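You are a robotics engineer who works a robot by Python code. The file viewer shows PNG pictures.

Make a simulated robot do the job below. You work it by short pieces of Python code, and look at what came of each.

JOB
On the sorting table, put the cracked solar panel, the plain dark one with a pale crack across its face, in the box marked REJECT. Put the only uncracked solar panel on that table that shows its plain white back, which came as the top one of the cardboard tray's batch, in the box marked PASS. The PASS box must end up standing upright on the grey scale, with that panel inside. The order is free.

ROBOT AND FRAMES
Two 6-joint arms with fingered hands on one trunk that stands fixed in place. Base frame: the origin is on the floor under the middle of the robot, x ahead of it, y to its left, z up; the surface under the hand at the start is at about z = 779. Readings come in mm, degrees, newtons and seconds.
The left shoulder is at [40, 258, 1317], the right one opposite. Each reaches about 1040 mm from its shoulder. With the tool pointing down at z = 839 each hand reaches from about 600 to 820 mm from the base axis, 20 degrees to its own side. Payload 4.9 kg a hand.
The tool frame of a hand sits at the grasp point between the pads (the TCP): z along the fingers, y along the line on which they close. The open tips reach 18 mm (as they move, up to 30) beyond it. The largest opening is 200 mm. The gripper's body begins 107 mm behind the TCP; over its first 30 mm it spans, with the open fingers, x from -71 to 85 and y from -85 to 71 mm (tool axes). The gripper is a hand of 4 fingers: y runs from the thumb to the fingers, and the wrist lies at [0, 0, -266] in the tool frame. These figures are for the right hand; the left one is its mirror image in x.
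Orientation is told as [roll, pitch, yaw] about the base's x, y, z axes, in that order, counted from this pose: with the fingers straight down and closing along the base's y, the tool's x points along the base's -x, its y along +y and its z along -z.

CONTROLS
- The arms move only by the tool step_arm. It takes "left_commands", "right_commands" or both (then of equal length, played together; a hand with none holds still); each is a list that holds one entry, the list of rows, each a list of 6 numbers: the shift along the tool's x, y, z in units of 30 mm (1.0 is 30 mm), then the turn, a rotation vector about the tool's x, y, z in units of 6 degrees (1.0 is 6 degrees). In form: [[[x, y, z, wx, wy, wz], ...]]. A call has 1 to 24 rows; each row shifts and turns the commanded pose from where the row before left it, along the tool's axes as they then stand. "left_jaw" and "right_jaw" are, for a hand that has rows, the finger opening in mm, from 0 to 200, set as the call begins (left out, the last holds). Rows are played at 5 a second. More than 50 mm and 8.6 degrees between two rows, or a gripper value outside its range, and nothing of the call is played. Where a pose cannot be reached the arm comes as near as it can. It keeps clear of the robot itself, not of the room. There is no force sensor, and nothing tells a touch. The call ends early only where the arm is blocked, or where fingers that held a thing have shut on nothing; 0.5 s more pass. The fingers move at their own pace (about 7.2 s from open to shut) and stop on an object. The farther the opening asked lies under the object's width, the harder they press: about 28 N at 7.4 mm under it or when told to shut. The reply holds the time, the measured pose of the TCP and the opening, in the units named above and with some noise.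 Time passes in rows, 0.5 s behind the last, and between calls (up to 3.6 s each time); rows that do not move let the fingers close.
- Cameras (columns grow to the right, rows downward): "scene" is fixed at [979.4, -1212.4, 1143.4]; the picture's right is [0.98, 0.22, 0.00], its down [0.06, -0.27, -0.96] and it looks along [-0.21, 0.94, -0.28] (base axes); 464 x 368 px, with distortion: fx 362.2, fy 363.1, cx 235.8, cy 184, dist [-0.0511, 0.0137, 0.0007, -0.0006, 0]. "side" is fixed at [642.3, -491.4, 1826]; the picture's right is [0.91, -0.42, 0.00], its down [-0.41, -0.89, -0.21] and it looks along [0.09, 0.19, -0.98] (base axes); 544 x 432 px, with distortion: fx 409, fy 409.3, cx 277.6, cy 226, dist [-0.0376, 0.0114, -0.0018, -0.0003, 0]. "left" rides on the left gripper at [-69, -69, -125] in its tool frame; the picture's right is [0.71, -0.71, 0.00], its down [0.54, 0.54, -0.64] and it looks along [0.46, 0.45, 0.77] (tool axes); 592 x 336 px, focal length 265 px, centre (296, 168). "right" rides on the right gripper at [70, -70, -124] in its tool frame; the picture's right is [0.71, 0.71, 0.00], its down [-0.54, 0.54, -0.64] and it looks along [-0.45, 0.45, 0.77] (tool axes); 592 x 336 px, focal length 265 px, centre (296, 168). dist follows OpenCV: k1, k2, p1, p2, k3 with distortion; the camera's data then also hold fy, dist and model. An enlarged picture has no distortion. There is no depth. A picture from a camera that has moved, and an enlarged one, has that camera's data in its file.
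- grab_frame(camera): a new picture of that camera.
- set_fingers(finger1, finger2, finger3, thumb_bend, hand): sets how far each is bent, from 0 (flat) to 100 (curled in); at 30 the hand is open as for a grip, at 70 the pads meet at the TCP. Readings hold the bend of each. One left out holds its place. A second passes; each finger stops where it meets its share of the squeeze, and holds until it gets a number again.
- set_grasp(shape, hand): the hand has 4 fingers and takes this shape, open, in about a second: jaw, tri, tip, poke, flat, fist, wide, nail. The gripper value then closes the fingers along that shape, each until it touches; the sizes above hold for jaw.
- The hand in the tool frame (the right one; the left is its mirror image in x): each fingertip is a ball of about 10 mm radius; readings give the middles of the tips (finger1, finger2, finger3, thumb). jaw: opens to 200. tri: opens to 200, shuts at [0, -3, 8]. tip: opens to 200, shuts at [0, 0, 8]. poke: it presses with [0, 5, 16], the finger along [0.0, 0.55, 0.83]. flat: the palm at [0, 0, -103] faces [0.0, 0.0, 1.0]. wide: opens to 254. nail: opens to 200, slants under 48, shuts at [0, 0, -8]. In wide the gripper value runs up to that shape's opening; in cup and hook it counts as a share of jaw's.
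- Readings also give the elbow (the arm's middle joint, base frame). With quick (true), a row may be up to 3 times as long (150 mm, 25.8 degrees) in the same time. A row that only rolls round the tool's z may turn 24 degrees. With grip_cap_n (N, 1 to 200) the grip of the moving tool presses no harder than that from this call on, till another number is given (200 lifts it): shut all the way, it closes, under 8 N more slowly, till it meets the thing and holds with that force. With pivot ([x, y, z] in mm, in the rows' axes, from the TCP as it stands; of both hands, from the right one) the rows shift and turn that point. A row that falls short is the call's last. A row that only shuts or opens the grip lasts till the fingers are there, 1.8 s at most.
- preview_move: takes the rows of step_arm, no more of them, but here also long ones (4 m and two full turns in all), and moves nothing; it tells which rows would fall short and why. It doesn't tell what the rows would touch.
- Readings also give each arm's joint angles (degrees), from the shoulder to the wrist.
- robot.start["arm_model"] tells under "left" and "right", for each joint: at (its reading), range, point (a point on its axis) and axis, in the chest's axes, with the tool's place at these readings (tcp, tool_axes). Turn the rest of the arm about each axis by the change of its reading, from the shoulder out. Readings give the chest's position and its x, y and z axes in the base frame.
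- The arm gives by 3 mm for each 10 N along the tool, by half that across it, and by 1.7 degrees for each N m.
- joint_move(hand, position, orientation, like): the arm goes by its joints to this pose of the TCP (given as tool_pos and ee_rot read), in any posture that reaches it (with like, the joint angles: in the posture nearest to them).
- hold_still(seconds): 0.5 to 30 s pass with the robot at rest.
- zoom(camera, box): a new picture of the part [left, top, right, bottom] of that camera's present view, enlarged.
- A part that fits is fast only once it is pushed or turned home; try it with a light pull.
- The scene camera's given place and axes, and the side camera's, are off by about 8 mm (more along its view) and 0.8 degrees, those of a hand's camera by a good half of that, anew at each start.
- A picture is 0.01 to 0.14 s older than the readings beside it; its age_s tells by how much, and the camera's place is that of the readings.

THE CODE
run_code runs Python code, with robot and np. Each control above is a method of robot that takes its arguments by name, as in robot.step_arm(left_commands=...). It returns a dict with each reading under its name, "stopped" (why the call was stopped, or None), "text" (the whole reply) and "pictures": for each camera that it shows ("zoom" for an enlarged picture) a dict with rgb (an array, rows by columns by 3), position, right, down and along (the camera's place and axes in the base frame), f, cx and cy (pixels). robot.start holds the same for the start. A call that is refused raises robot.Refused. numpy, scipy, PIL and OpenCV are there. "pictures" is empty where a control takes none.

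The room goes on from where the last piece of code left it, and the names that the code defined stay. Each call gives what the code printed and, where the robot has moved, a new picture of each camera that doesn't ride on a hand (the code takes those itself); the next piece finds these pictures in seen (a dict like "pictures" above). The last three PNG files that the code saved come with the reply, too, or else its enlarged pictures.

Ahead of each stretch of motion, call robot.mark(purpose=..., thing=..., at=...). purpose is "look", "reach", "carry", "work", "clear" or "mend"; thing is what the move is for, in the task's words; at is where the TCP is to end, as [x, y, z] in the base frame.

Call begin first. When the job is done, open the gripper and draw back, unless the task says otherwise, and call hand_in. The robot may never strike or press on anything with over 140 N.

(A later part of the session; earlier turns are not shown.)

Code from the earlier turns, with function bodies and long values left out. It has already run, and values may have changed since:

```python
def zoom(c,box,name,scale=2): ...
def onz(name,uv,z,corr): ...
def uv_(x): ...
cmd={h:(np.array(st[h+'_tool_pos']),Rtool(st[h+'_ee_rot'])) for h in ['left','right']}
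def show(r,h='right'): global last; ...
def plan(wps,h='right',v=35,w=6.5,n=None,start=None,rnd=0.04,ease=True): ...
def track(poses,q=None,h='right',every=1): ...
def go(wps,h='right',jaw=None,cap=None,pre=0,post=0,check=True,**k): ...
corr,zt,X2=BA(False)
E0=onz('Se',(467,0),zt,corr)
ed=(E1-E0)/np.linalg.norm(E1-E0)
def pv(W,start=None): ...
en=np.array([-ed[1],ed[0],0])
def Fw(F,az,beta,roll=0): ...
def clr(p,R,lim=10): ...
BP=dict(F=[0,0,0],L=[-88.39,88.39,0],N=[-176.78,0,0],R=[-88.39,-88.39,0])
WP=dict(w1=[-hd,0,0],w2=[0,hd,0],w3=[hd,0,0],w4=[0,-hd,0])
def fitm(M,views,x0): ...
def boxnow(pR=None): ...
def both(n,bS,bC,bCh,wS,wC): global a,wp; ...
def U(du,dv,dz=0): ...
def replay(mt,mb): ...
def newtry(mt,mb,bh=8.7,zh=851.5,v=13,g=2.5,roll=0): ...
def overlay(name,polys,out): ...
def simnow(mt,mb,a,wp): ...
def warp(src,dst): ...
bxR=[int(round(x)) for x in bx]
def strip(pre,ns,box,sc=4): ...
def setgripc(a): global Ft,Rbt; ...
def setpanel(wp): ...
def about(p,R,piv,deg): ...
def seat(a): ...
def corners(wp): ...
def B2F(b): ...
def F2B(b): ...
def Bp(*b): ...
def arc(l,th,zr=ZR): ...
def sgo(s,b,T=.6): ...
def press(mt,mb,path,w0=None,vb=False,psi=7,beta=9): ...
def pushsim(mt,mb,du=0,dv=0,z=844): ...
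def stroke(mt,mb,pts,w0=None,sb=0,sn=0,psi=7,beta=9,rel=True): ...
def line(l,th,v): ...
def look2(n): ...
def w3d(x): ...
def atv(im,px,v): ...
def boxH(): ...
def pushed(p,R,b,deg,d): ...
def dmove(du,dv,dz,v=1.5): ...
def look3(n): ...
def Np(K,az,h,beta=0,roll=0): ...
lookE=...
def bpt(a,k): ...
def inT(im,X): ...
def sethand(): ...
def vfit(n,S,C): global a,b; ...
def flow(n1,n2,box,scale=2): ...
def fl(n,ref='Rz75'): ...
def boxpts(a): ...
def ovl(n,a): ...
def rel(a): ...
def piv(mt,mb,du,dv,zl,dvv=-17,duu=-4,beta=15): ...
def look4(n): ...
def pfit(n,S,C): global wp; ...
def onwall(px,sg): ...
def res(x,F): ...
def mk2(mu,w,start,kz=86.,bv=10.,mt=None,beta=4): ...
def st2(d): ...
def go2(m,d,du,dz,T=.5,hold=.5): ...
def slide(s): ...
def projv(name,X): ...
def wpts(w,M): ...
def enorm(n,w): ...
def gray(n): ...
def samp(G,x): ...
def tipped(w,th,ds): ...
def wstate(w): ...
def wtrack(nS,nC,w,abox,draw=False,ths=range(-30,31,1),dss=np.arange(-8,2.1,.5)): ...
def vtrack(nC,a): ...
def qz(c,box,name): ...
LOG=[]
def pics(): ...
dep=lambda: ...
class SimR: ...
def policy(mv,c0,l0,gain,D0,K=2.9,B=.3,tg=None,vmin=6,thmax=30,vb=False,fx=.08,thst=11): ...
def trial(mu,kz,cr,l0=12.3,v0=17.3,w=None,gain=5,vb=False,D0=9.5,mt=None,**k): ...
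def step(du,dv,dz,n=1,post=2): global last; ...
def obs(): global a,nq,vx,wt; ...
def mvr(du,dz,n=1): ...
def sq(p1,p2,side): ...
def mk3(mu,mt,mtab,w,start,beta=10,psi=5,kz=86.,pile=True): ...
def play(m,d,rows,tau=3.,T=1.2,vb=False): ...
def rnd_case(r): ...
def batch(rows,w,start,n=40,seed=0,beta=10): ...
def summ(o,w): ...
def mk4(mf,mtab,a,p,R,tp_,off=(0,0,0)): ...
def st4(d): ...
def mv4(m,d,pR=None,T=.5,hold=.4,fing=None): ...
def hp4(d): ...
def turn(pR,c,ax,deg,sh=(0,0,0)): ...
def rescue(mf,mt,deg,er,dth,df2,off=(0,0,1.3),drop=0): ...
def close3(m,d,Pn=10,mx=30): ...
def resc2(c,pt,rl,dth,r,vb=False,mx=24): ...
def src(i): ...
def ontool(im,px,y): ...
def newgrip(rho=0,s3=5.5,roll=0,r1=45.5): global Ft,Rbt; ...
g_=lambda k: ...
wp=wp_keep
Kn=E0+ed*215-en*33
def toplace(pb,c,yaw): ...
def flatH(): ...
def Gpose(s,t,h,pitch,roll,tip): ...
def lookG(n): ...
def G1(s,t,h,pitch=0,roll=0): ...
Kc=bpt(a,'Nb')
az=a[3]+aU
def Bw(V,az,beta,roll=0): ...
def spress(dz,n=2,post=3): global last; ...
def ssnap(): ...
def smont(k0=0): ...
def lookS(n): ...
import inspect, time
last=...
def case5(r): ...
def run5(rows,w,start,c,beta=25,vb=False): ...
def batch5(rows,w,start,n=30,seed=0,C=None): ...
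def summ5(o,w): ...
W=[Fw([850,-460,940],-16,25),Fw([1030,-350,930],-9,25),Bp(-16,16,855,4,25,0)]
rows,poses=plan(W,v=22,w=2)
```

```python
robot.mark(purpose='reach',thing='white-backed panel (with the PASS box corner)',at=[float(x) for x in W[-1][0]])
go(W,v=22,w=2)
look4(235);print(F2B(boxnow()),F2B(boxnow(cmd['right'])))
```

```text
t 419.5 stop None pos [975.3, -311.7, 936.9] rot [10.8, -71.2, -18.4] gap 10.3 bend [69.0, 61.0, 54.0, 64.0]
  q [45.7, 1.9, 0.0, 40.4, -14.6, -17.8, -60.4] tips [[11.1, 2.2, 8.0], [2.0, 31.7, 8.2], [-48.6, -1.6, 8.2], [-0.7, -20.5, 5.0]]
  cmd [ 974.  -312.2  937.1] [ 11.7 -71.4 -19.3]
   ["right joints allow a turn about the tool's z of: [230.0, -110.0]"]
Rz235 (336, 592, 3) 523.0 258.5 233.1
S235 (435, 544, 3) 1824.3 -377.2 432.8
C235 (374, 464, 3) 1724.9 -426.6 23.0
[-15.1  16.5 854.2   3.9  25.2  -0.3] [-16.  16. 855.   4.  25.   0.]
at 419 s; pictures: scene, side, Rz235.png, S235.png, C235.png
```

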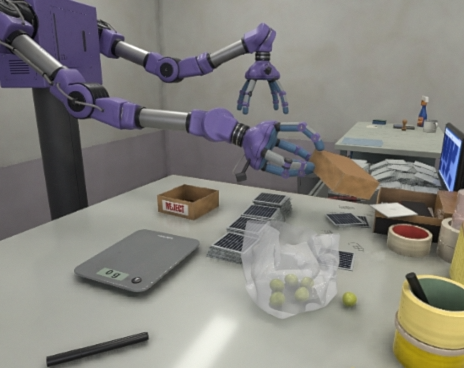

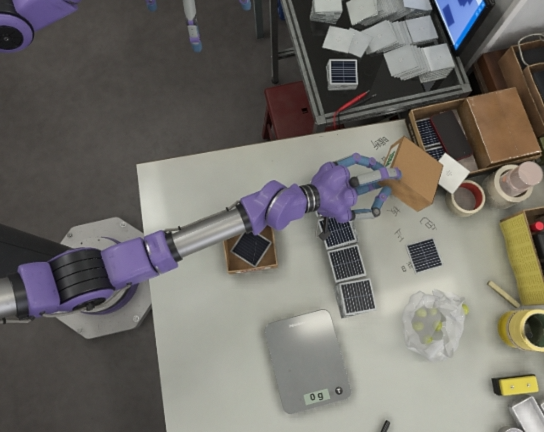

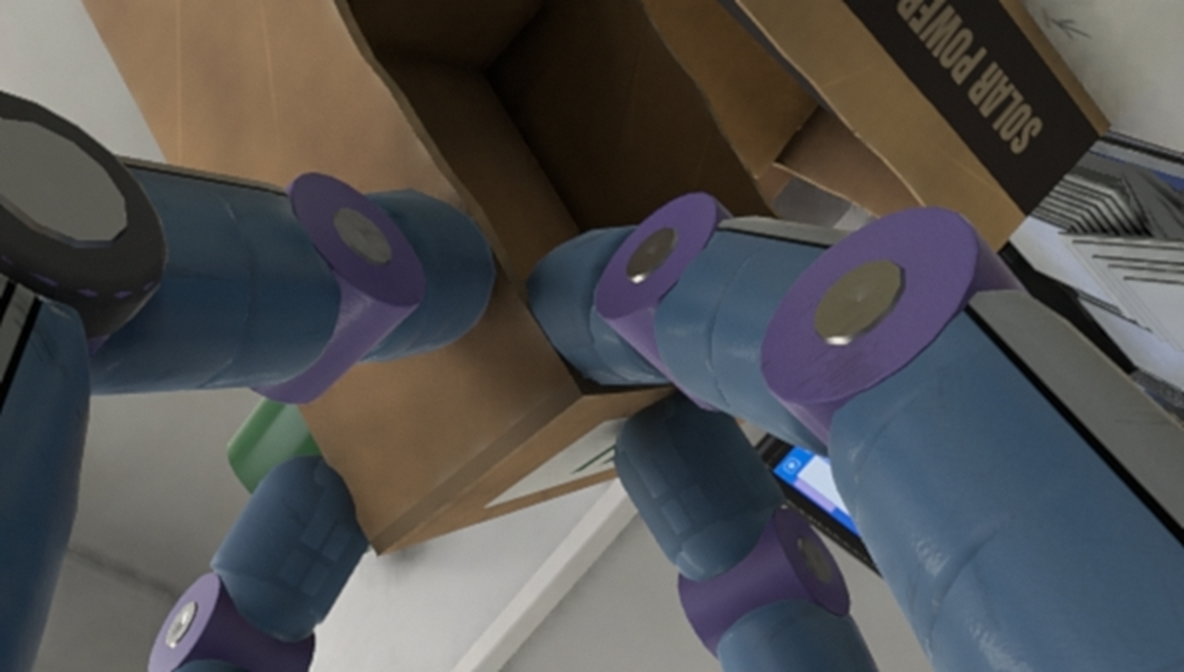

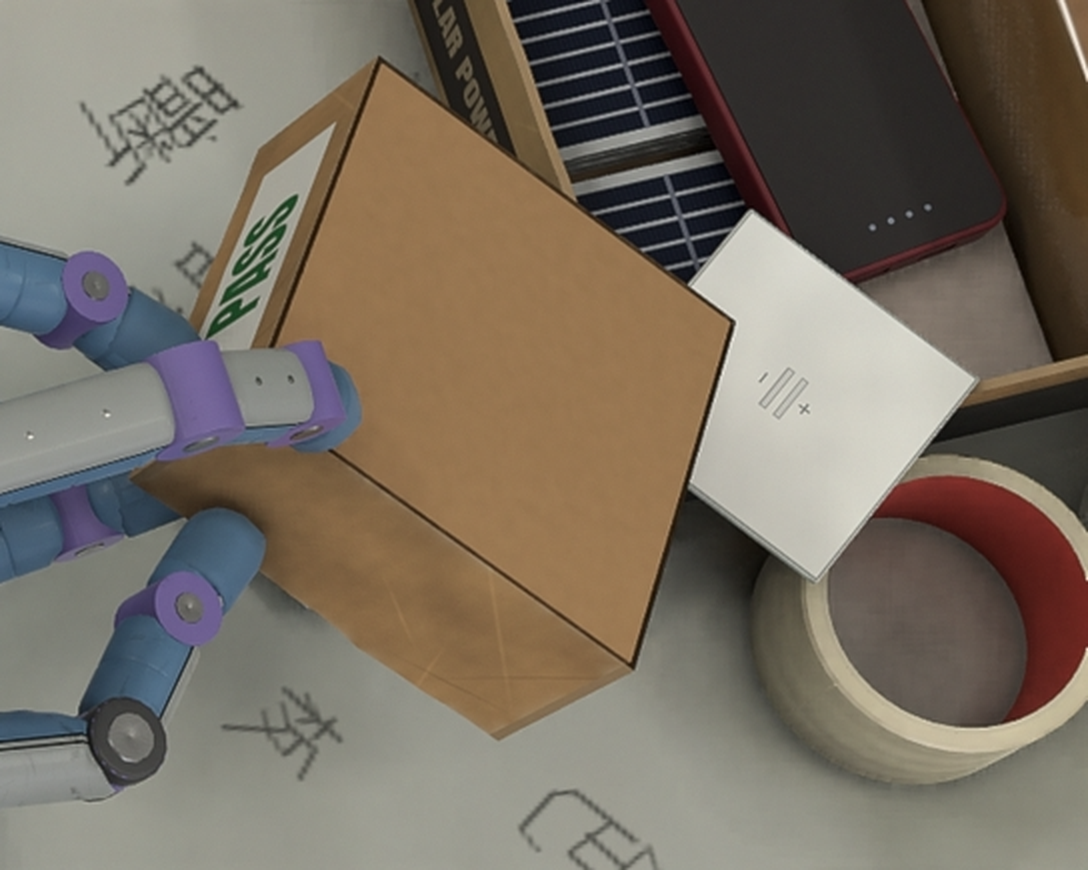

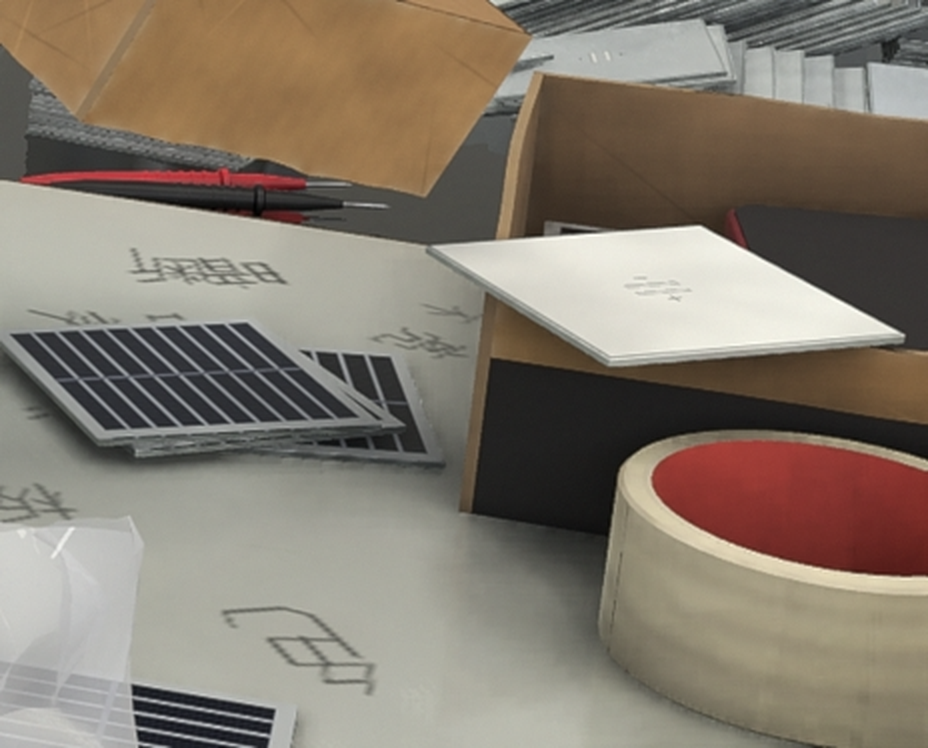

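```python
a1,e=fitm(BP,{'S235':{'F':(735,322),'L':(379,57),'R':(634,669),'Rb':(498,740),'Lb':(255,153),'Nb':(130,478)},'C235':{'F':(534,37),'Fb':(426,197),'Rb':(80,120)}},boxnow())
print(a1,e,F2B(a1));seat(a1);rel(a1)
print(vtrack('C235',a1),atv('C235',(426,197),F2B(a1)[1]))
print(fitm(WP,{'S235':{'w2':(751,209),'w3':(979,381),'w4':(818,579)},'C235':{'w1':(427,247),'w2':(700,226),'w3':(905,335),'w4':(610,357)}},wp))
print(fitm(WP,{'S234':{'w1':(347,598),'w2':(543,358),'w3':(818,565),'w4':(623,806)},'C234':{'w1':(234,298),'w2':(506,279),'w3':(707,387),'w4':(415,409)}},wp))
print([uv_(onz('S234',px,z,corr)) for px,z in (((347,598),842.3),((420,683),840.2),((343,740),778.4))])
```

```text
[  3.5  17.2 901.6   3.6  25.   -1. ] 2.9 [-17.5  15.  856.3   3.6  25.   -1. ]
[array([ 15.1,  -0.4, -50.7]), array([ 13.6,  28.4, -39.5]), array([ 8.6, -8.7,  8.1]), array([ 11.3, -23.9, -41.1])] side gaps [np.float64(0.4386569956584072), np.float64(-1.0464269276768015)]
N,Nb in tool [array([-40.8,   6.7,  -1.2]), array([ 8.7,  3. , -6.9])] yaw,-rho,roll [-1.3  6.5 -4.4]
[-17.7  15.  856.4] [-17.1  15.  856.7]
(array([ 39.8,   9.8, 842.3,  -9.1,   0. ,  -0.3]), 2.4)
(array([ 39.6,   9.6, 842.6,  -9.2,   0.2,  -0.2]), 1.7)
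[array([-15.7,  18.5, 842.3]), array([ -4.6,  -5.2, 840.2]), array([  0.6,  -0.5, 778.4])]
at 419 s; pictures: none, as the robot has not moved
```

```python
a=a1;setgripc(a)
W=[Bp(-10,16,844.5,3.6,25,-1)]
robot.mark(purpose='reach',thing='white-backed panel (with the PASS box corner)',at=[float(x) for x in W[-1][0]])
go(W,v=6)
nq=235;print(obs());
zoom('scene',[362,190,398,219],'Cz');zoom('side',[362,130,482,226],'Sz')
```

```text
Ft [-20.3   3.3 175.8]
t 420.9 stop None pos [983.0, -312.1, 924.3] rot [10.8, -71.2, -18.4] gap 10.3 bend [69.0, 61.0, 54.0, 64.0]
  q [49.2, 1.8, 0.0, 32.5, -22.9, -13.1, -54.4] tips [[11.1, 2.2, 8.0], [2.0, 31.7, 8.2], [-48.6, -1.6, 8.2], [-0.7, -20.5, 5.0]]
  cmd [ 981.5 -312.6  925.3] [ 11.7 -71.4 -19.4]
   ["right joints allow a turn about the tool's z of: [230.0, -120.0]"]
236 420.9 cmd [-10.   16.  844.5] kin [ -9.   16.6 842.9] vtx [-16.  848.1] c,v,yaw,tilt,side,h [39.5  9.3 -9.2 -0.1 -0.2  3. ] 0.2 165
[39.5  9.3 -9.2 -0.1 -0.2  3. ]
Cz (374, 464, 3) 4545.8 -1594.3 -72.4
Sz (435, 544, 3) 1824.3 -377.2 432.8
at 421 s; pictures: scene, side, Cz.png, Sz.png
```

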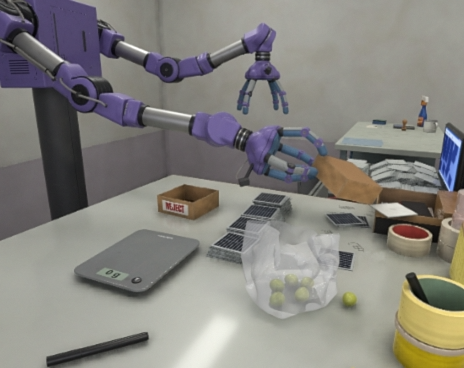

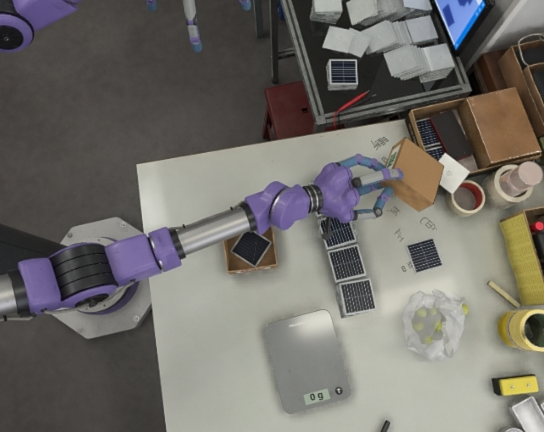

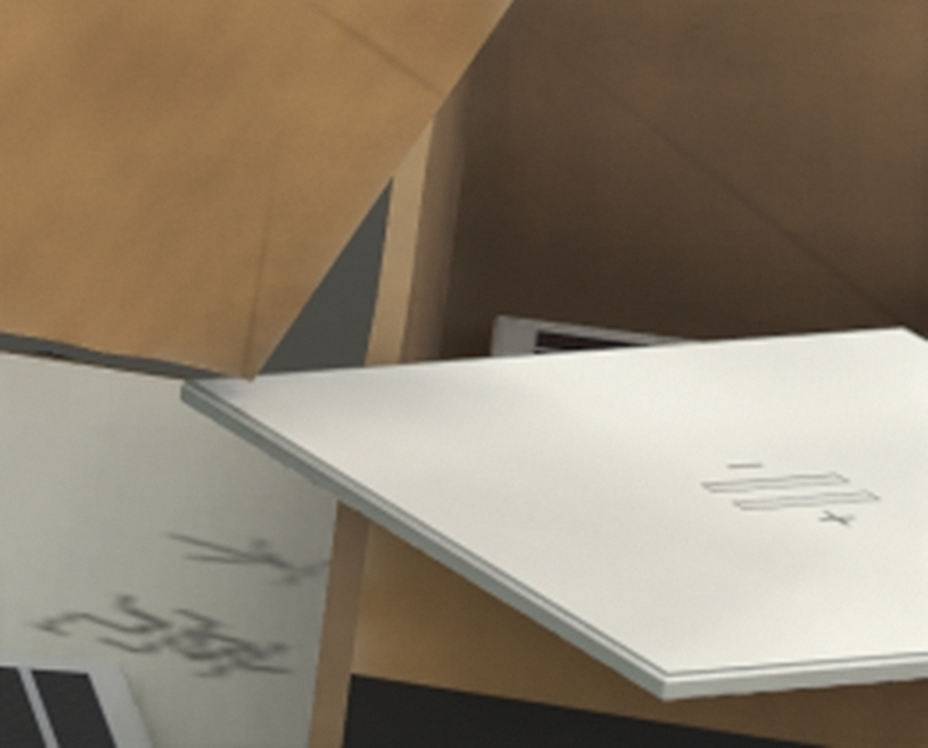

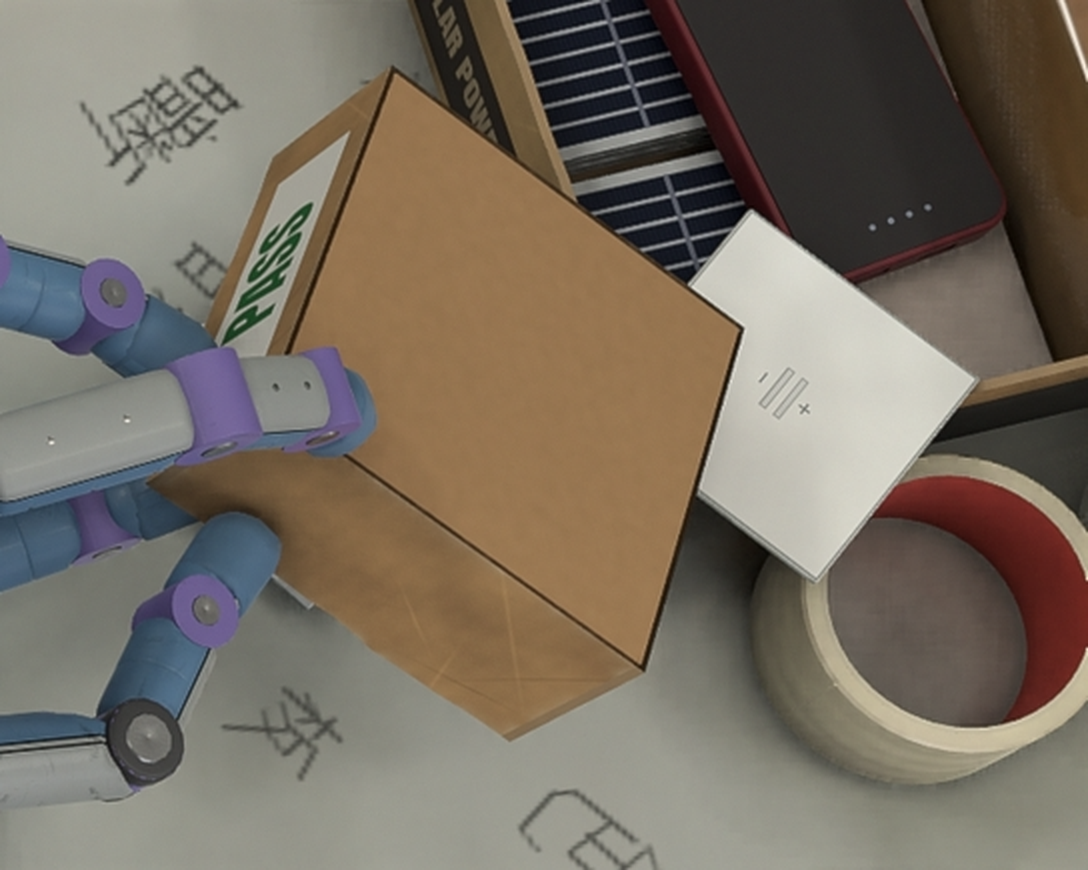

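```python
for l in LOG: print(l[0],l[1],l[2],l[3][:3]-l[2],l[4],l[5][[0,3]])
a=boxnow();print(vtrack('C236',a),atv('Cz',(255,380),16.6))
a1,e=fitm(BP,{'Sz':{'F':(744,327),'L':(393,65),'R':(644,671),'Rb':(510,741),'Lb':(273,158),'Nb':(146,482)},'Cz':{'Fb':(255,380)}},a);print(F2B(a1),e)
for Dp,b,L_ in ((10,4,8),(12,4,8),(12,5.5,8),(12,4,12),(14,5,10),(14,6.5,10)):
    rows=[(-b,-.5,-Dp),(-L_,0,-1),(-2,0,Dp+6)]
    print(Dp,b,L_,summ5(batch5(rows,wp,(-8.8,16.6,843.4)),wp))
```

```text
Traceback (most recent call last):
  File "code302", line 1, in <module>
    for l in LOG: print(l[0],l[1],l[2],l[3][:3]-l[2],l[4],l[5][[0,3]])
                                                          ~^^^
IndexError: tuple index out of range
at 421 s; pictures: none, as the robot has not moved
```

```python
for l in LOG:
    if len(l)==6: print(l[0],l[1],l[2],l[3][:3]-l[2],l[4],l[5][[0,3]])
a=boxnow();print(vtrack('C236',a),atv('Cz',(255,380),16.6))
a1,e=fitm(BP,{'Sz':{'F':(744,327),'L':(393,65),'R':(644,671),'Rb':(510,741),'Lb':(273,158),'Nb':(146,482)},'Cz':{'Fb':(255,380)}},a);print(F2B(a1),e)
for Dp,b,L_ in ((10,4,8),(12,4,8),(12,5.5,8),(12,4,12),(14,5,10),(14,6.5,10)):
    rows=[(-b,-.5,-Dp),(-L_,0,-1),(-2,0,Dp+6)]
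    print(Dp,b,L_,summ5(batch5(rows,wp,(-8.8,16.6,843.4)),wp))
```

```text
1014 286.9 [-16.2  16.1 834.2] [1.5 3.4 0.7] [-14.2  16.1 842.2] [38.8 -0. ]
1015 287.6 [-16.8  16.1 832.5] [0.3 2.8 1.5] [-14.2  16.1 842.6] [38.8 -0.1]
1016 289.8 [-17.4  16.1 830.8] [ 1.4  2.7 -0.8] [-13.4  16.1 842.6] [39.2 -0.1]
1017 290.5 [-18.   16.  829.1] [-0.1  1.3 -0.1] [-13.7  16.1 842.7] [39.3 -0.1]
1018 291.4 [-18.6  15.8 827.4] [ 0.8  3.3 -0.4] [-13.4  16.1 842.6] [39.4 -0. ]
1019 292.1 [-19.2  15.7 825.7] [0.6 1.5 0.5] [-13.7  16.1 842.6] [39.5 -0. ]
1020 293.2 [-19.9  15.5 824. ] [-0.3  1.9 -1.8] [-15.6  16.1 836.4] [39.5 -0.1]
1021 294.8 [-21.9  15.5 846.3] [ 1.   1.6 -1. ] [-15.8  16.1 841.3] [39.5 -0. ]
236 420.9 [-10.   16.  844.5] [ 1.   0.6 -1.6] [-16.   15.  848.1] [39.5 -0.1]
[ -9.7  16.6 843.7] [ -9.3  16.6 844.2]
[ -9.3  16.5 844.2   3.7  24.9  -0.7] 1.6
10 4 8 fell 0/30 gain [0. 0. 3. 4.] minv 8 yaw -9 tilt [ 0. 10. 20.] [] v [ 9. 10. 10.] yaw [-10.  -9.  -9.]
12 4 8 fell 0/30 gain [ 0.  3.  6. 15.] minv 7 yaw -10 tilt [ 0. 19. 31.] [] v [ 9. 10. 10.] yaw [-12. -10.  -9.]
12 5.5 8 fell 0/30 gain [-0.  2.  5.  6.] minv 5 yaw -10 tilt [ 0. 18. 29.] [] v [ 9. 10. 10.] yaw [-12. -10.  -9.]
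12 4 12 fell 0/30 gain [-0.  2.  6.  9.] minv 6 yaw -9 tilt [ 0. 14. 26.] [] v [ 9. 10. 10.] yaw [-11.  -9.  -9.]
14 5 10 fell 2/30 gain [-0.  4.  9. 17.] minv 6 yaw -10 tilt [ 1. 27. 40.] [(-44, -1, 784), (-66, 7, 786)] v [ 8.  9. 10.] yaw [-12. -10.  -9.]
14 6.5 10 fell 0/30 gain [-0.  4. 10. 15.] minv 4 yaw -10 tilt [ 2. 24. 35.] [] v [ 8.  9. 10.] yaw [-15. -10.  -9.]
at 421 s; pictures: none, as the robot has not moved
```

```python
def stroke(rows):
    global last,a
    p,R=cmd['right'];ds=[U(*x) for x in rows]
    robot.mark(purpose='work',thing='white-backed panel (draw it nearer with the PASS box corner)',at=[float(x) for x in p+sum(ds)])
    r=robot.step_arm(right_commands=[[[float(x) for x in R.T@d/30]+[0.,0.,0.] for d in ds]]);cmd['right']=(p+sum(ds),R);show(r);a=boxnow()
def lookP(n):
    zoom('right',bxR,'Rz%d'%n);zoom('side',[362,130,482,226],'Sz%d'%n);zoom('scene',[340,175,420,239],'Cz%d'%n)
stroke([(-4,-.5,-12.5),(-8,0,-1),(-2,0,14),(0,0,8)])
obs();lookP(237)
```

```text
t 422.1 stop None pos [968.2, -311.4, 932.7] rot [10.9, -71.3, -18.7] gap 19.7 bend [69.0, 65.0, 55.0, 63.0]
  q [44.0, 1.8, 0.0, 42.7, -13.7, -18.7, -60.8] tips [[10.8, -1.9, 8.7], [-3.3, 23.9, 6.6], [-47.2, 2.9, 9.5], [0.0, -32.8, 10.9]]
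  cmd [ 967.7 -310.3  933.8] [ 11.7 -71.4 -19.4]
   ["right joints allow a turn about the tool's z of: [230.0, -110.0]"]
237 422.1 cmd [-24.   15.5 853. ] kin [-23.4  13.8 851.5] vtx [-24.3 844. ] c,v,yaw,tilt,side,h [38.3  9.4 -9.2 -0.  -0.2  3. ] 0.2 169
Rz237 (336, 592, 3) 523.0 258.5 233.1
Sz237 (435, 544, 3) 1824.3 -377.2 432.8
Cz237 (374, 464, 3) 2045.4 -591.5 55.8
at 422 s; pictures: scene, side, Rz237.png, Sz237.png, Cz237.png
```

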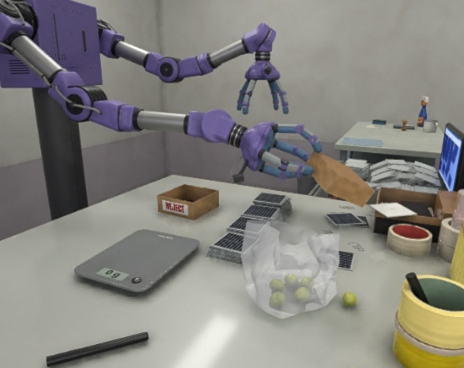

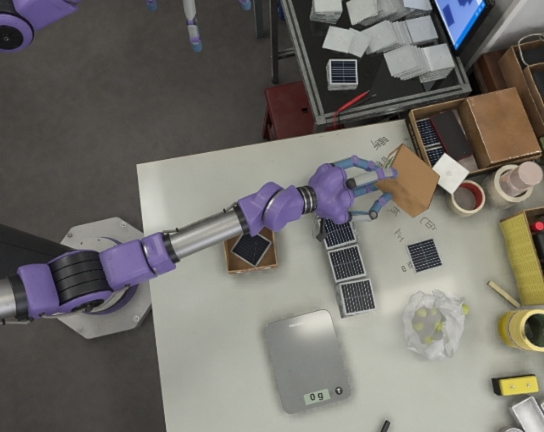

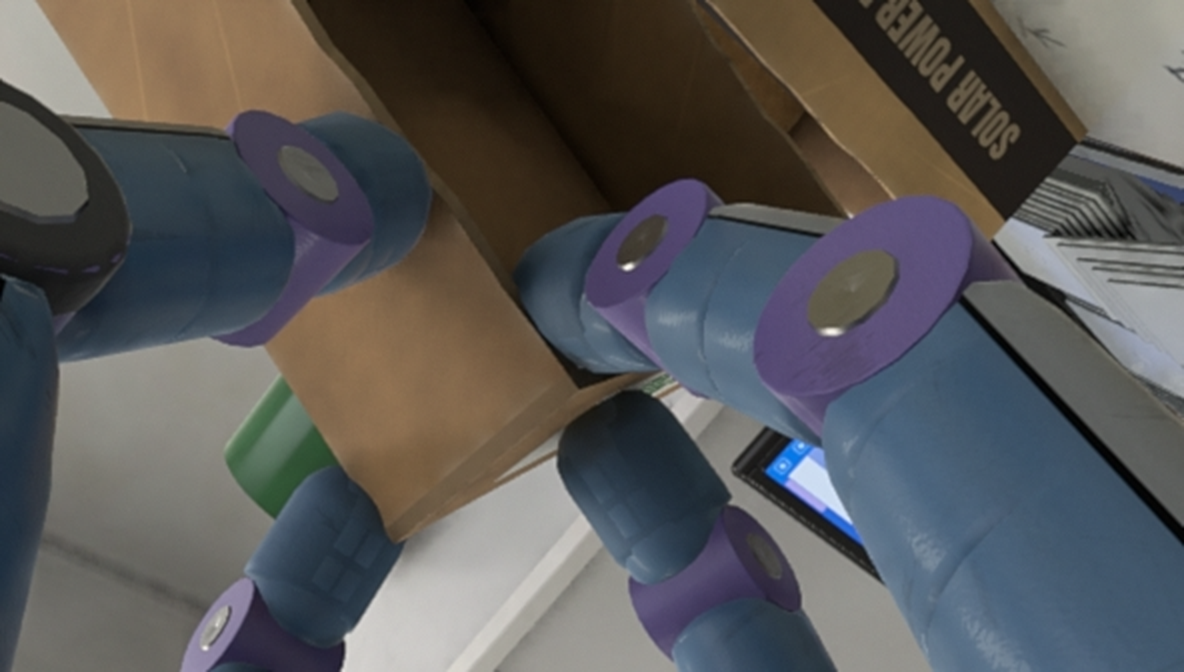

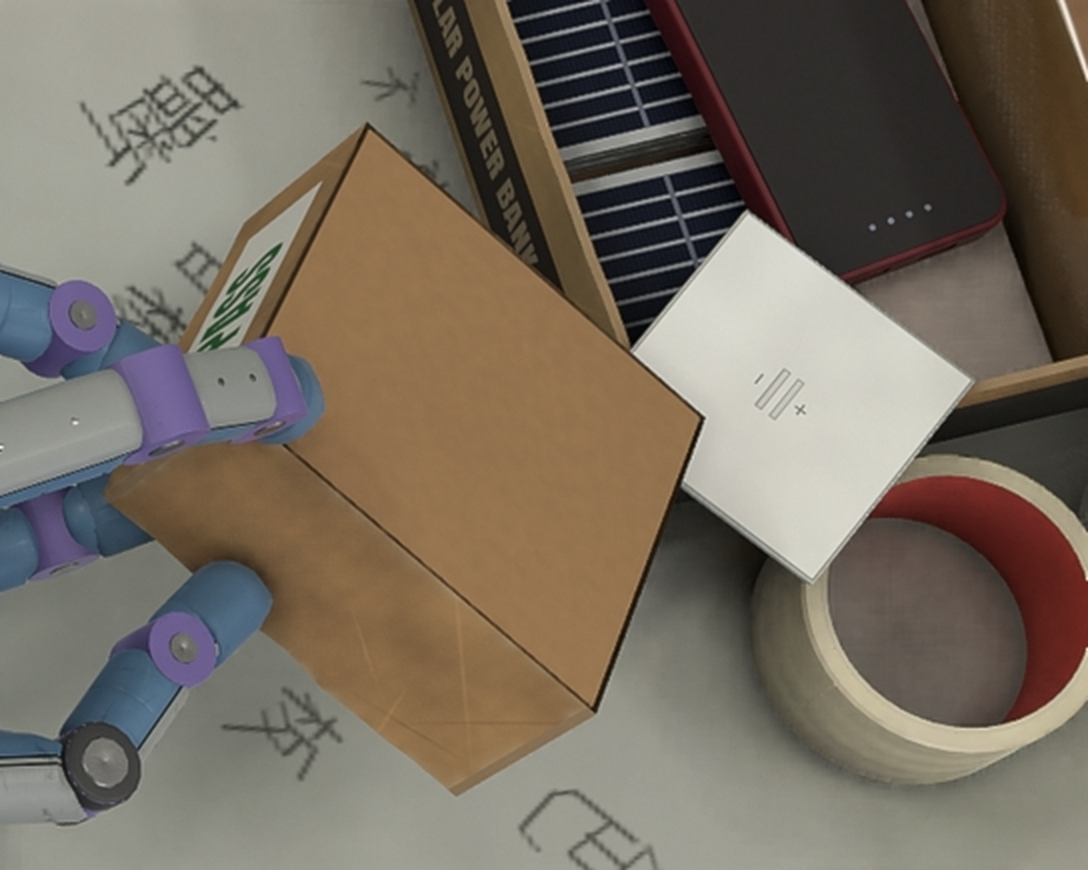

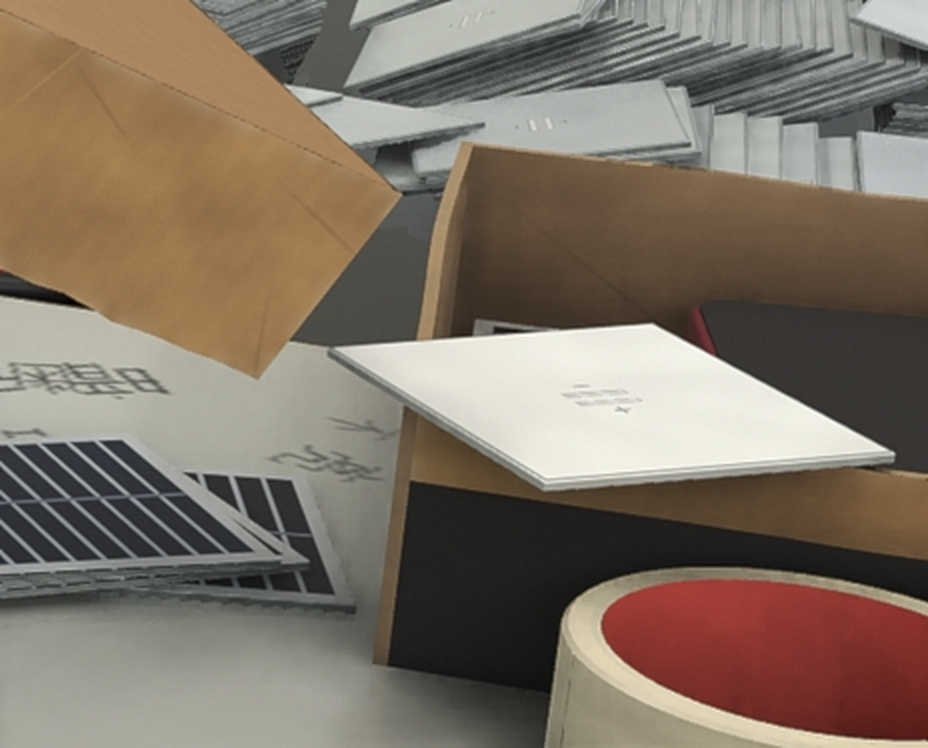

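```python
a1,e=fitm(BP,{'Sz237':{'F':(705,418),'L':(367,122),'R':(596,712),'Rb':(456,795),'Lb':(245,222),'Nb':(106,494)},'Cz237':{'F':(402,194),'Fb':(258,380)}},boxnow())
print(a1,e,F2B(a1));seat(a1);rel(a1)
r=robot.grab_frame(camera='scene');print(r['text'][:900]);zoom('right',bxR,'Rz238');zoom('side',[362,130,482,226],'Sz238');zoom('scene',[280,130,385,214],'Cz238')
```

```text
[ -4.9  -2.7 885.4  -4.3  28.8  -8.5] 3.1 [-29.3  -8.3 842.1  -4.3  28.8  -8.5]
[array([ 15.9,  -2.3, -50.4]), array([  7.6,  20.5, -33.7]), array([ 5.8, -6.8,  6.7]), array([ 20.6, -34. , -43.7])] side gaps [np.float64(-0.895351379847412), np.float64(-0.5207784924814582)]
N,Nb in tool [array([-40.6,   9.5,   3.4]), array([ 7.9,  2.7, -6.4])] yaw,-rho,roll [-8.5 10.2 -9.4]
taken
Rz238 (336, 592, 3) 523.0 258.5 233.1
Sz238 (435, 544, 3) 1824.3 -377.2 432.8
Cz238 (374, 464, 3) 1578.0 -192.9 239.6
at 422 s; pictures: Rz238.png, Sz238.png, Cz238.png
```

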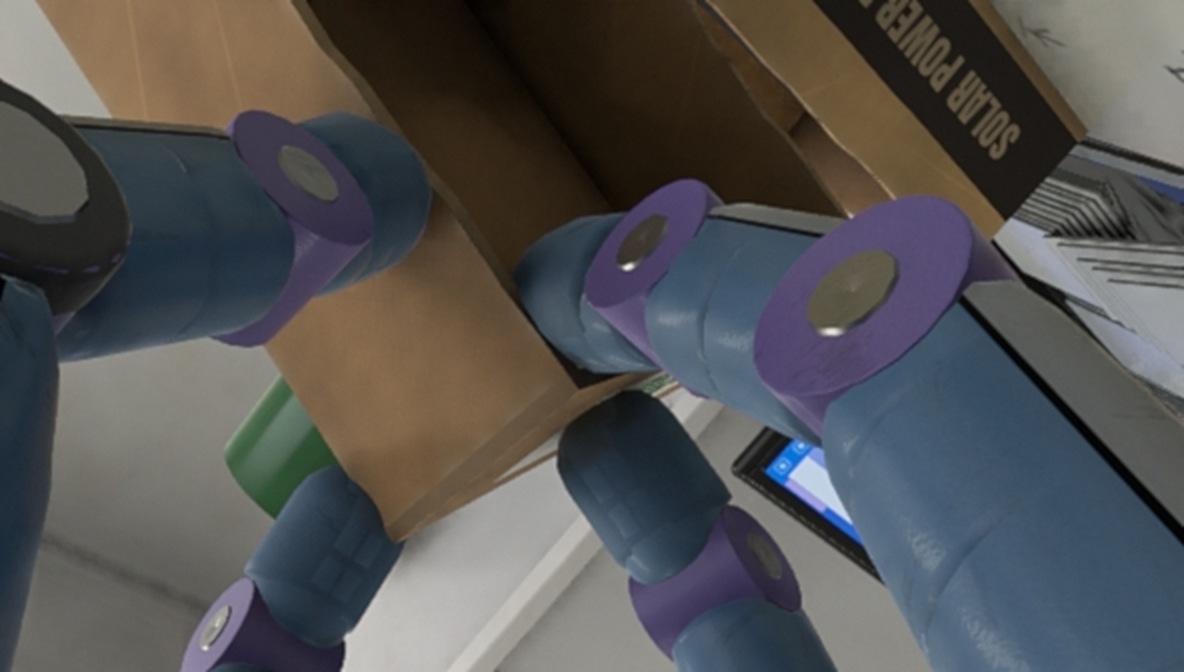

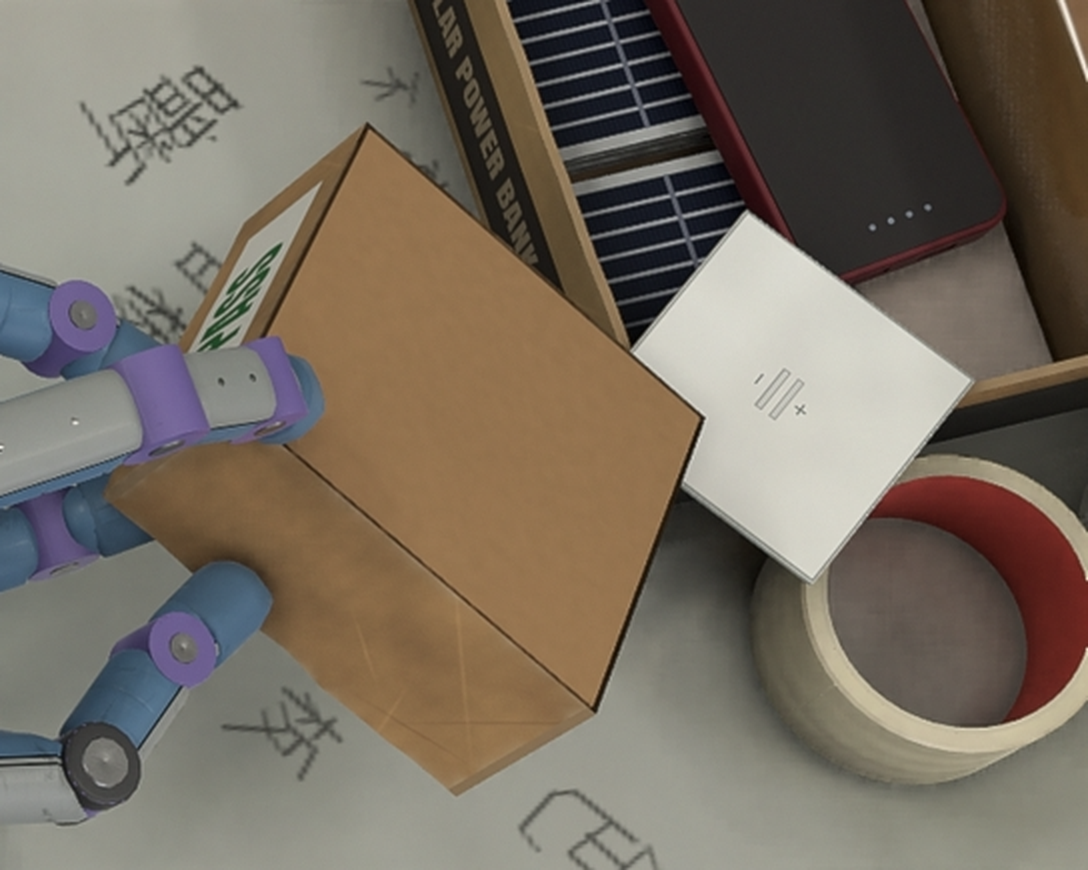

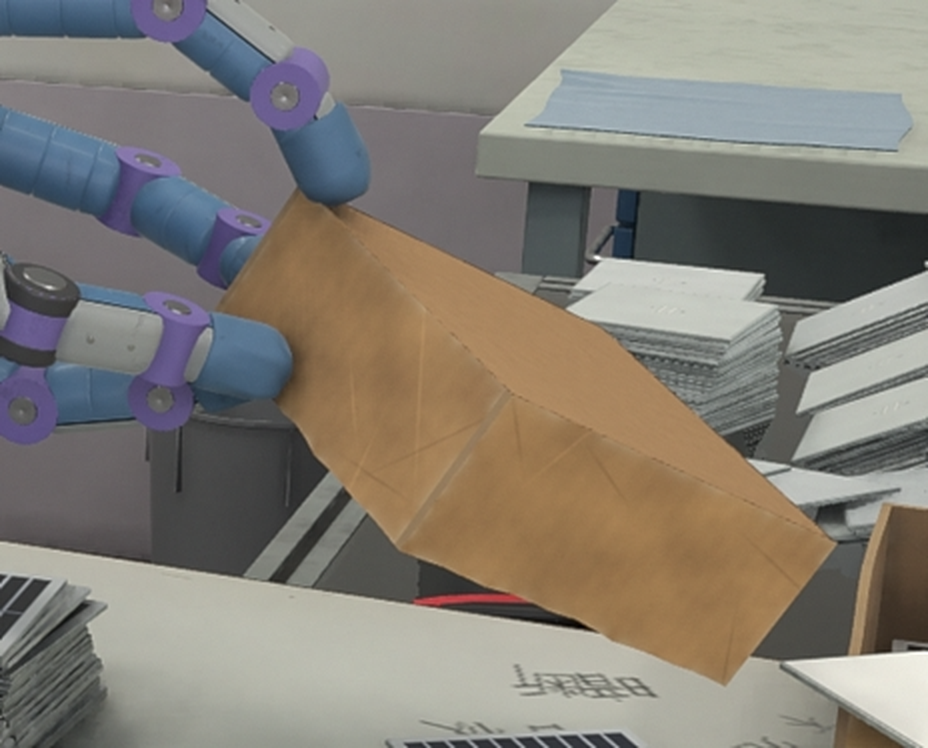

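```python
a=a1
setgripc(a);print(Kn,Kc,az,(E0-Kc)@en,(E0-Kn)@en,E0,ed,en)
print([ (j['range']) for j in robot.start['arm_model']['right']['joints']] if 'joints' in robot.start['arm_model']['right'] else robot.start['arm_model']['right'])
for K,azb,be in ((Kc,-33,0),(Kc,-37,0),(Kc,-37,3),(Kc-60*ed*np.sign(ed[1]),-42,0)):
    W=[Fw([1000,-365,925],-17,29,-8),Fw([840,-480,935],-25,26,-7),Fw([640,-520,900],-33,14,-3),Np(K,azb,30,be+2),Np(K,azb,1+3.1*be,be)]
    rows,poses=plan(W,v=22,w=2,rnd=.03);print(K,azb,be,len(rows),pv(W));track(poses,every=8)
    print([(i,c) for i,(p,R) in enumerate(poses) for c in [clr(p,R,10)] if c])
```

```text
Ft [ -8.3 -17.8 176.4]
[ 301.6 -383.6  778.4] [ 295.4 -380.2  778.4] -32.86472577154351 39.84216623519858 33.0 [ 389.  -184.4  778.4] [-0.3 -1.   0. ] [ 1.  -0.3  0. ]
{'at': [6.46, 80.72, 0.0, 109.73, -139.29, 123.14, 91.87], 'range': [[-66.0, 170.0], [-23.0, 147.0], [0.0, 0.0], [9.8, 144], [-164.0, 164.0], [-164.0, 164.0], [-172.0, 172.0]], 'point': [[40.0, -181.7, 0.0], [40.0, -258.1, 0.0], [42.0, -368.6, -17.9], [79.3, -626.4, -56.1], [209.2, -614.4, -39.4], [460.5, -524.3, 3.9], [460.6, -524.3, -51.1]], 'axis': [[0.0, -1.0, 0.0], [-0.9937, 0.0, -0.1125], [0.0, 0.0, 0.0], [-0.111, -0.1612, 0.9807], [0.9292, 0.3331, 0.16], [0.3386, 0.7971, -0.5], [0.0002, 0.0002, -1.0]], 'slides': [False, False, False, False, False, False, False], 'tcp': [460.6, -524.2, -261.9], 'tool_axes': [[-0.9072, 0.4207, -0.0001], [0.4207, 0.9072, 0.0002], [0.0002, 0.0002, -1.0]]}
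[ 295.4 -380.2  778.4] -33 0 37 every row is in reach
0 [ 959.4 -311.1  936.3] [ 11.8 -71.4 -19.5] [ 41.6   1.9   0.   47.4 -11.3 -20.9 -61.8] 0.0
8 [ 802.5 -341.9  973.9] [ 13.8 -71.8 -24.4] [ 14.4   6.    0.   93.2   0.6 -42.6 -58. ] 0.0
16 [ 650.5 -415.2  963.2] [ 20.6 -75.9 -39. ] [ -9.8  18.9   0.  114.3 -14.8 -42.7 -28.9] 0.0
24 [ 488.9 -424.6  902. ] [ 67.7 -82.6 -93. ] [-34.8  14.3   0.  117.6 -76.  -37.1  26.7] 0.0
32 [ 333.5 -392.5  833.1] [ 131.9  -79.2 -157.3] [ -48.6    3.7    0.   105.2 -124.8  -56.1   82.3] 0.0
36 [ 297.5 -384.4  788.8] [ 145.1  -76.  -170.2] [ -45.6    1.8    0.    92.3 -129.   -70.2   95.8] 0.0
[(29, {'tab/f1': 8.8}), (30, {'tab/f1': 0.7}), (31, {'tab/f1': 3.5}), (35, {'tab/box': 6.8}), (36, {'tab/box': 1.0})]
[ 295.4 -380.2  778.4] -37 0 37 every row is in reach
0 [ 959.4 -311.1  936.3] [ 11.8 -71.4 -19.5] [ 41.6   1.9   0.   47.4 -11.3 -20.9 -61.8] 0.0
8 [ 802.5 -341.9  973.9] [ 13.8 -71.8 -24.4] [ 14.4   6.    0.   93.2   0.6 -42.6 -58. ] 0.0
16 [ 650.4 -415.3  963.2] [ 20.6 -75.9 -39. ] [ -9.8  18.9   0.  114.3 -14.8 -42.7 -28.9] 0.0
24 [ 488.8 -424.6  901.9] [ 67.7 -82.6 -93.2] [-34.7  14.    0.  117.6 -76.1 -37.2  26.7] 0.0
32 [ 333.2 -392.6  833.1] [ 132.2  -79.2 -160.8] [ -47.8    1.1    0.   105.1 -123.4  -57.    79.8] 0.0
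36 [ 297.2 -384.5  788.8] [ 145.1  -76.  -174.2] [ -44.8   -0.6    0.    92.2 -126.6  -71.2   92.8] 0.0
[(29, {'tab/f1': 8.7}), (30, {'tab/f1': 0.6}), (31, {'tab/f1': 3.1}), (35, {'tab/box': 6.8}), (36, {'tab/box': 1.0})]
[ 295.4 -380.2  778.4] -37 3 37 every row is in reach
0 [ 959.5 -311.1  936.3] [ 11.8 -71.4 -19.5] [ 41.6   1.9   0.   47.4 -11.3 -20.9 -61.8] 0.0
8 [ 803.9 -341.1  973.8] [ 13.7 -71.8 -24.3] [ 14.6   5.9   0.   92.9   0.7 -42.5 -58.2] 0.0
16 [ 653.5 -414.9  964.2] [ 20.2 -75.7 -38.5] [ -9.3  18.9   0.  114.1 -13.9 -42.9 -29.6] 0.0
24 [ 493.2 -424.9  903.8] [ 64.9 -82.5 -90.2] [-34.2  14.4   0.  117.8 -73.9 -37.1  24.7] 0.0
32 [ 339.  -394.1  835.5] [ 118.7  -80.6 -147.5] [ -48.6    1.5    0.   107.9 -121.   -52.6   75.4] 0.0
36 [ 297.6 -384.8  797.8] [ 135.2  -78.  -164.6] [ -47.4   -0.8    0.    97.2 -126.3  -65.6   89. ] 0.0
[(30, {'tab/f1': 4.4}), (31, {'tab/f1': 2.9}), (35, {'tab/box': 5.4}), (36, {'tab/box': 1.1})]
[ 279.9 -438.2  778.4] -42 0 38 every row is in reach
0 [ 959.6 -311.1  936.3] [ 11.8 -71.4 -19.5] [ 41.6   1.9   0.   47.3 -11.3 -20.9 -61.8] 0.0
8 [ 804.6 -340.8  973.8] [ 13.7 -71.8 -24.2] [ 14.7   5.9   0.   92.8   0.7 -42.5 -58.2] 0.0
16 [ 654.9 -414.7  964.7] [ 20.1 -75.6 -38.3] [ -9.   18.8   0.  113.9 -13.6 -43.  -30. ] 0.0
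24 [ 495.2 -426.7  904.7] [ 64.3 -82.5 -89.7] [-33.9  14.8   0.  117.7 -73.  -37.3  24.2] 0.0
32 [ 337.  -438.6  840.3] [ 128.8  -80.  -160.8] [ -47.6    7.7    0.   106.9 -110.1  -58.4   73.3] 0.0
37 [ 281.4 -442.6  788.8] [ 145.1  -76.  -179.2] [ -45.1    5.1    0.    92.  -114.9  -74.6   90.9] 0.0
[(30, {'tab/f1': 6.3}), (31, {'tab/f1': -1.6}), (32, {'tab/f1': 4.5}), (36, {'tab/box': 6.7}), (37, {'tab/box': 1.0})]
at 422 s; pictures: scene, side
```

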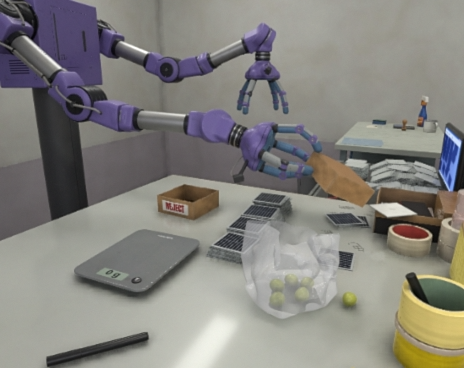

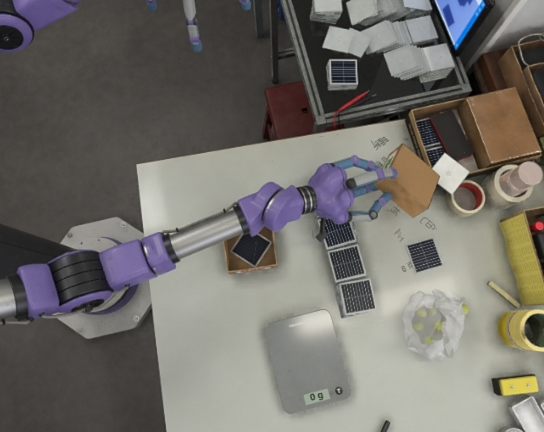

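```python
K2=Kc-2*en
W=[Fw([1000,-365,925],-17,29,-8),Fw([840,-480,935],-25,26,-7),Fw([640,-520,915],-33,14,-3),Np(K2,-34,50,2),Np(K2,-34,8,0.5)]
rows,poses=plan(W,v=22,w=2,rnd=.03);cl=[(i,c) for i,(p,R) in enumerate(poses) for c in [clr(p,R,10)] if c];t=pv(W);print(cl,t)
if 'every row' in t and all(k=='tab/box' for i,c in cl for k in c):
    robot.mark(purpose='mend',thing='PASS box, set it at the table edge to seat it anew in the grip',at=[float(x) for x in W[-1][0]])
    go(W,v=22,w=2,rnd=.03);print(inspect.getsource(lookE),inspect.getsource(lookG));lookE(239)
```

```text
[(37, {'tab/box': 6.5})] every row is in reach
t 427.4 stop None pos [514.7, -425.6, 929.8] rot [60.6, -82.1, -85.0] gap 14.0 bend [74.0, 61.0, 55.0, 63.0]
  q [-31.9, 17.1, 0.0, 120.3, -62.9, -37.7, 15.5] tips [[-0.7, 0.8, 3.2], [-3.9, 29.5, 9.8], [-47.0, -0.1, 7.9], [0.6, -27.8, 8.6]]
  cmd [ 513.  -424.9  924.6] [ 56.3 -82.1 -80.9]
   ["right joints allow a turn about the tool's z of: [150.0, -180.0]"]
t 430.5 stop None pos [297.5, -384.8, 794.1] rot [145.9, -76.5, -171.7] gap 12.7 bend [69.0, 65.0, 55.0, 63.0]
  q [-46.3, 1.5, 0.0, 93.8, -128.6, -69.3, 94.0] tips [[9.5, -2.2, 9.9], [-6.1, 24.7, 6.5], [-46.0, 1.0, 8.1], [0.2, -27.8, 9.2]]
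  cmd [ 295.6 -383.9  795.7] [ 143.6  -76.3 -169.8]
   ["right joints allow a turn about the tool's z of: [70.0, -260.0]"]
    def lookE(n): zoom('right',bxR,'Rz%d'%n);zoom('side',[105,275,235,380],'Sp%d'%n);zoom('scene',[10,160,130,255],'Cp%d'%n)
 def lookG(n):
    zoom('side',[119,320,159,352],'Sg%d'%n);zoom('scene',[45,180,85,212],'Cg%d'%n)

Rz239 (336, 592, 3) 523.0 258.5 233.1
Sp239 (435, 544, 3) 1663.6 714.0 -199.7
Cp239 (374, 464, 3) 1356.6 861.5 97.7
at 431 s; pictures: scene, side, Rz239.png, Sp239.png, Cp239.png
```

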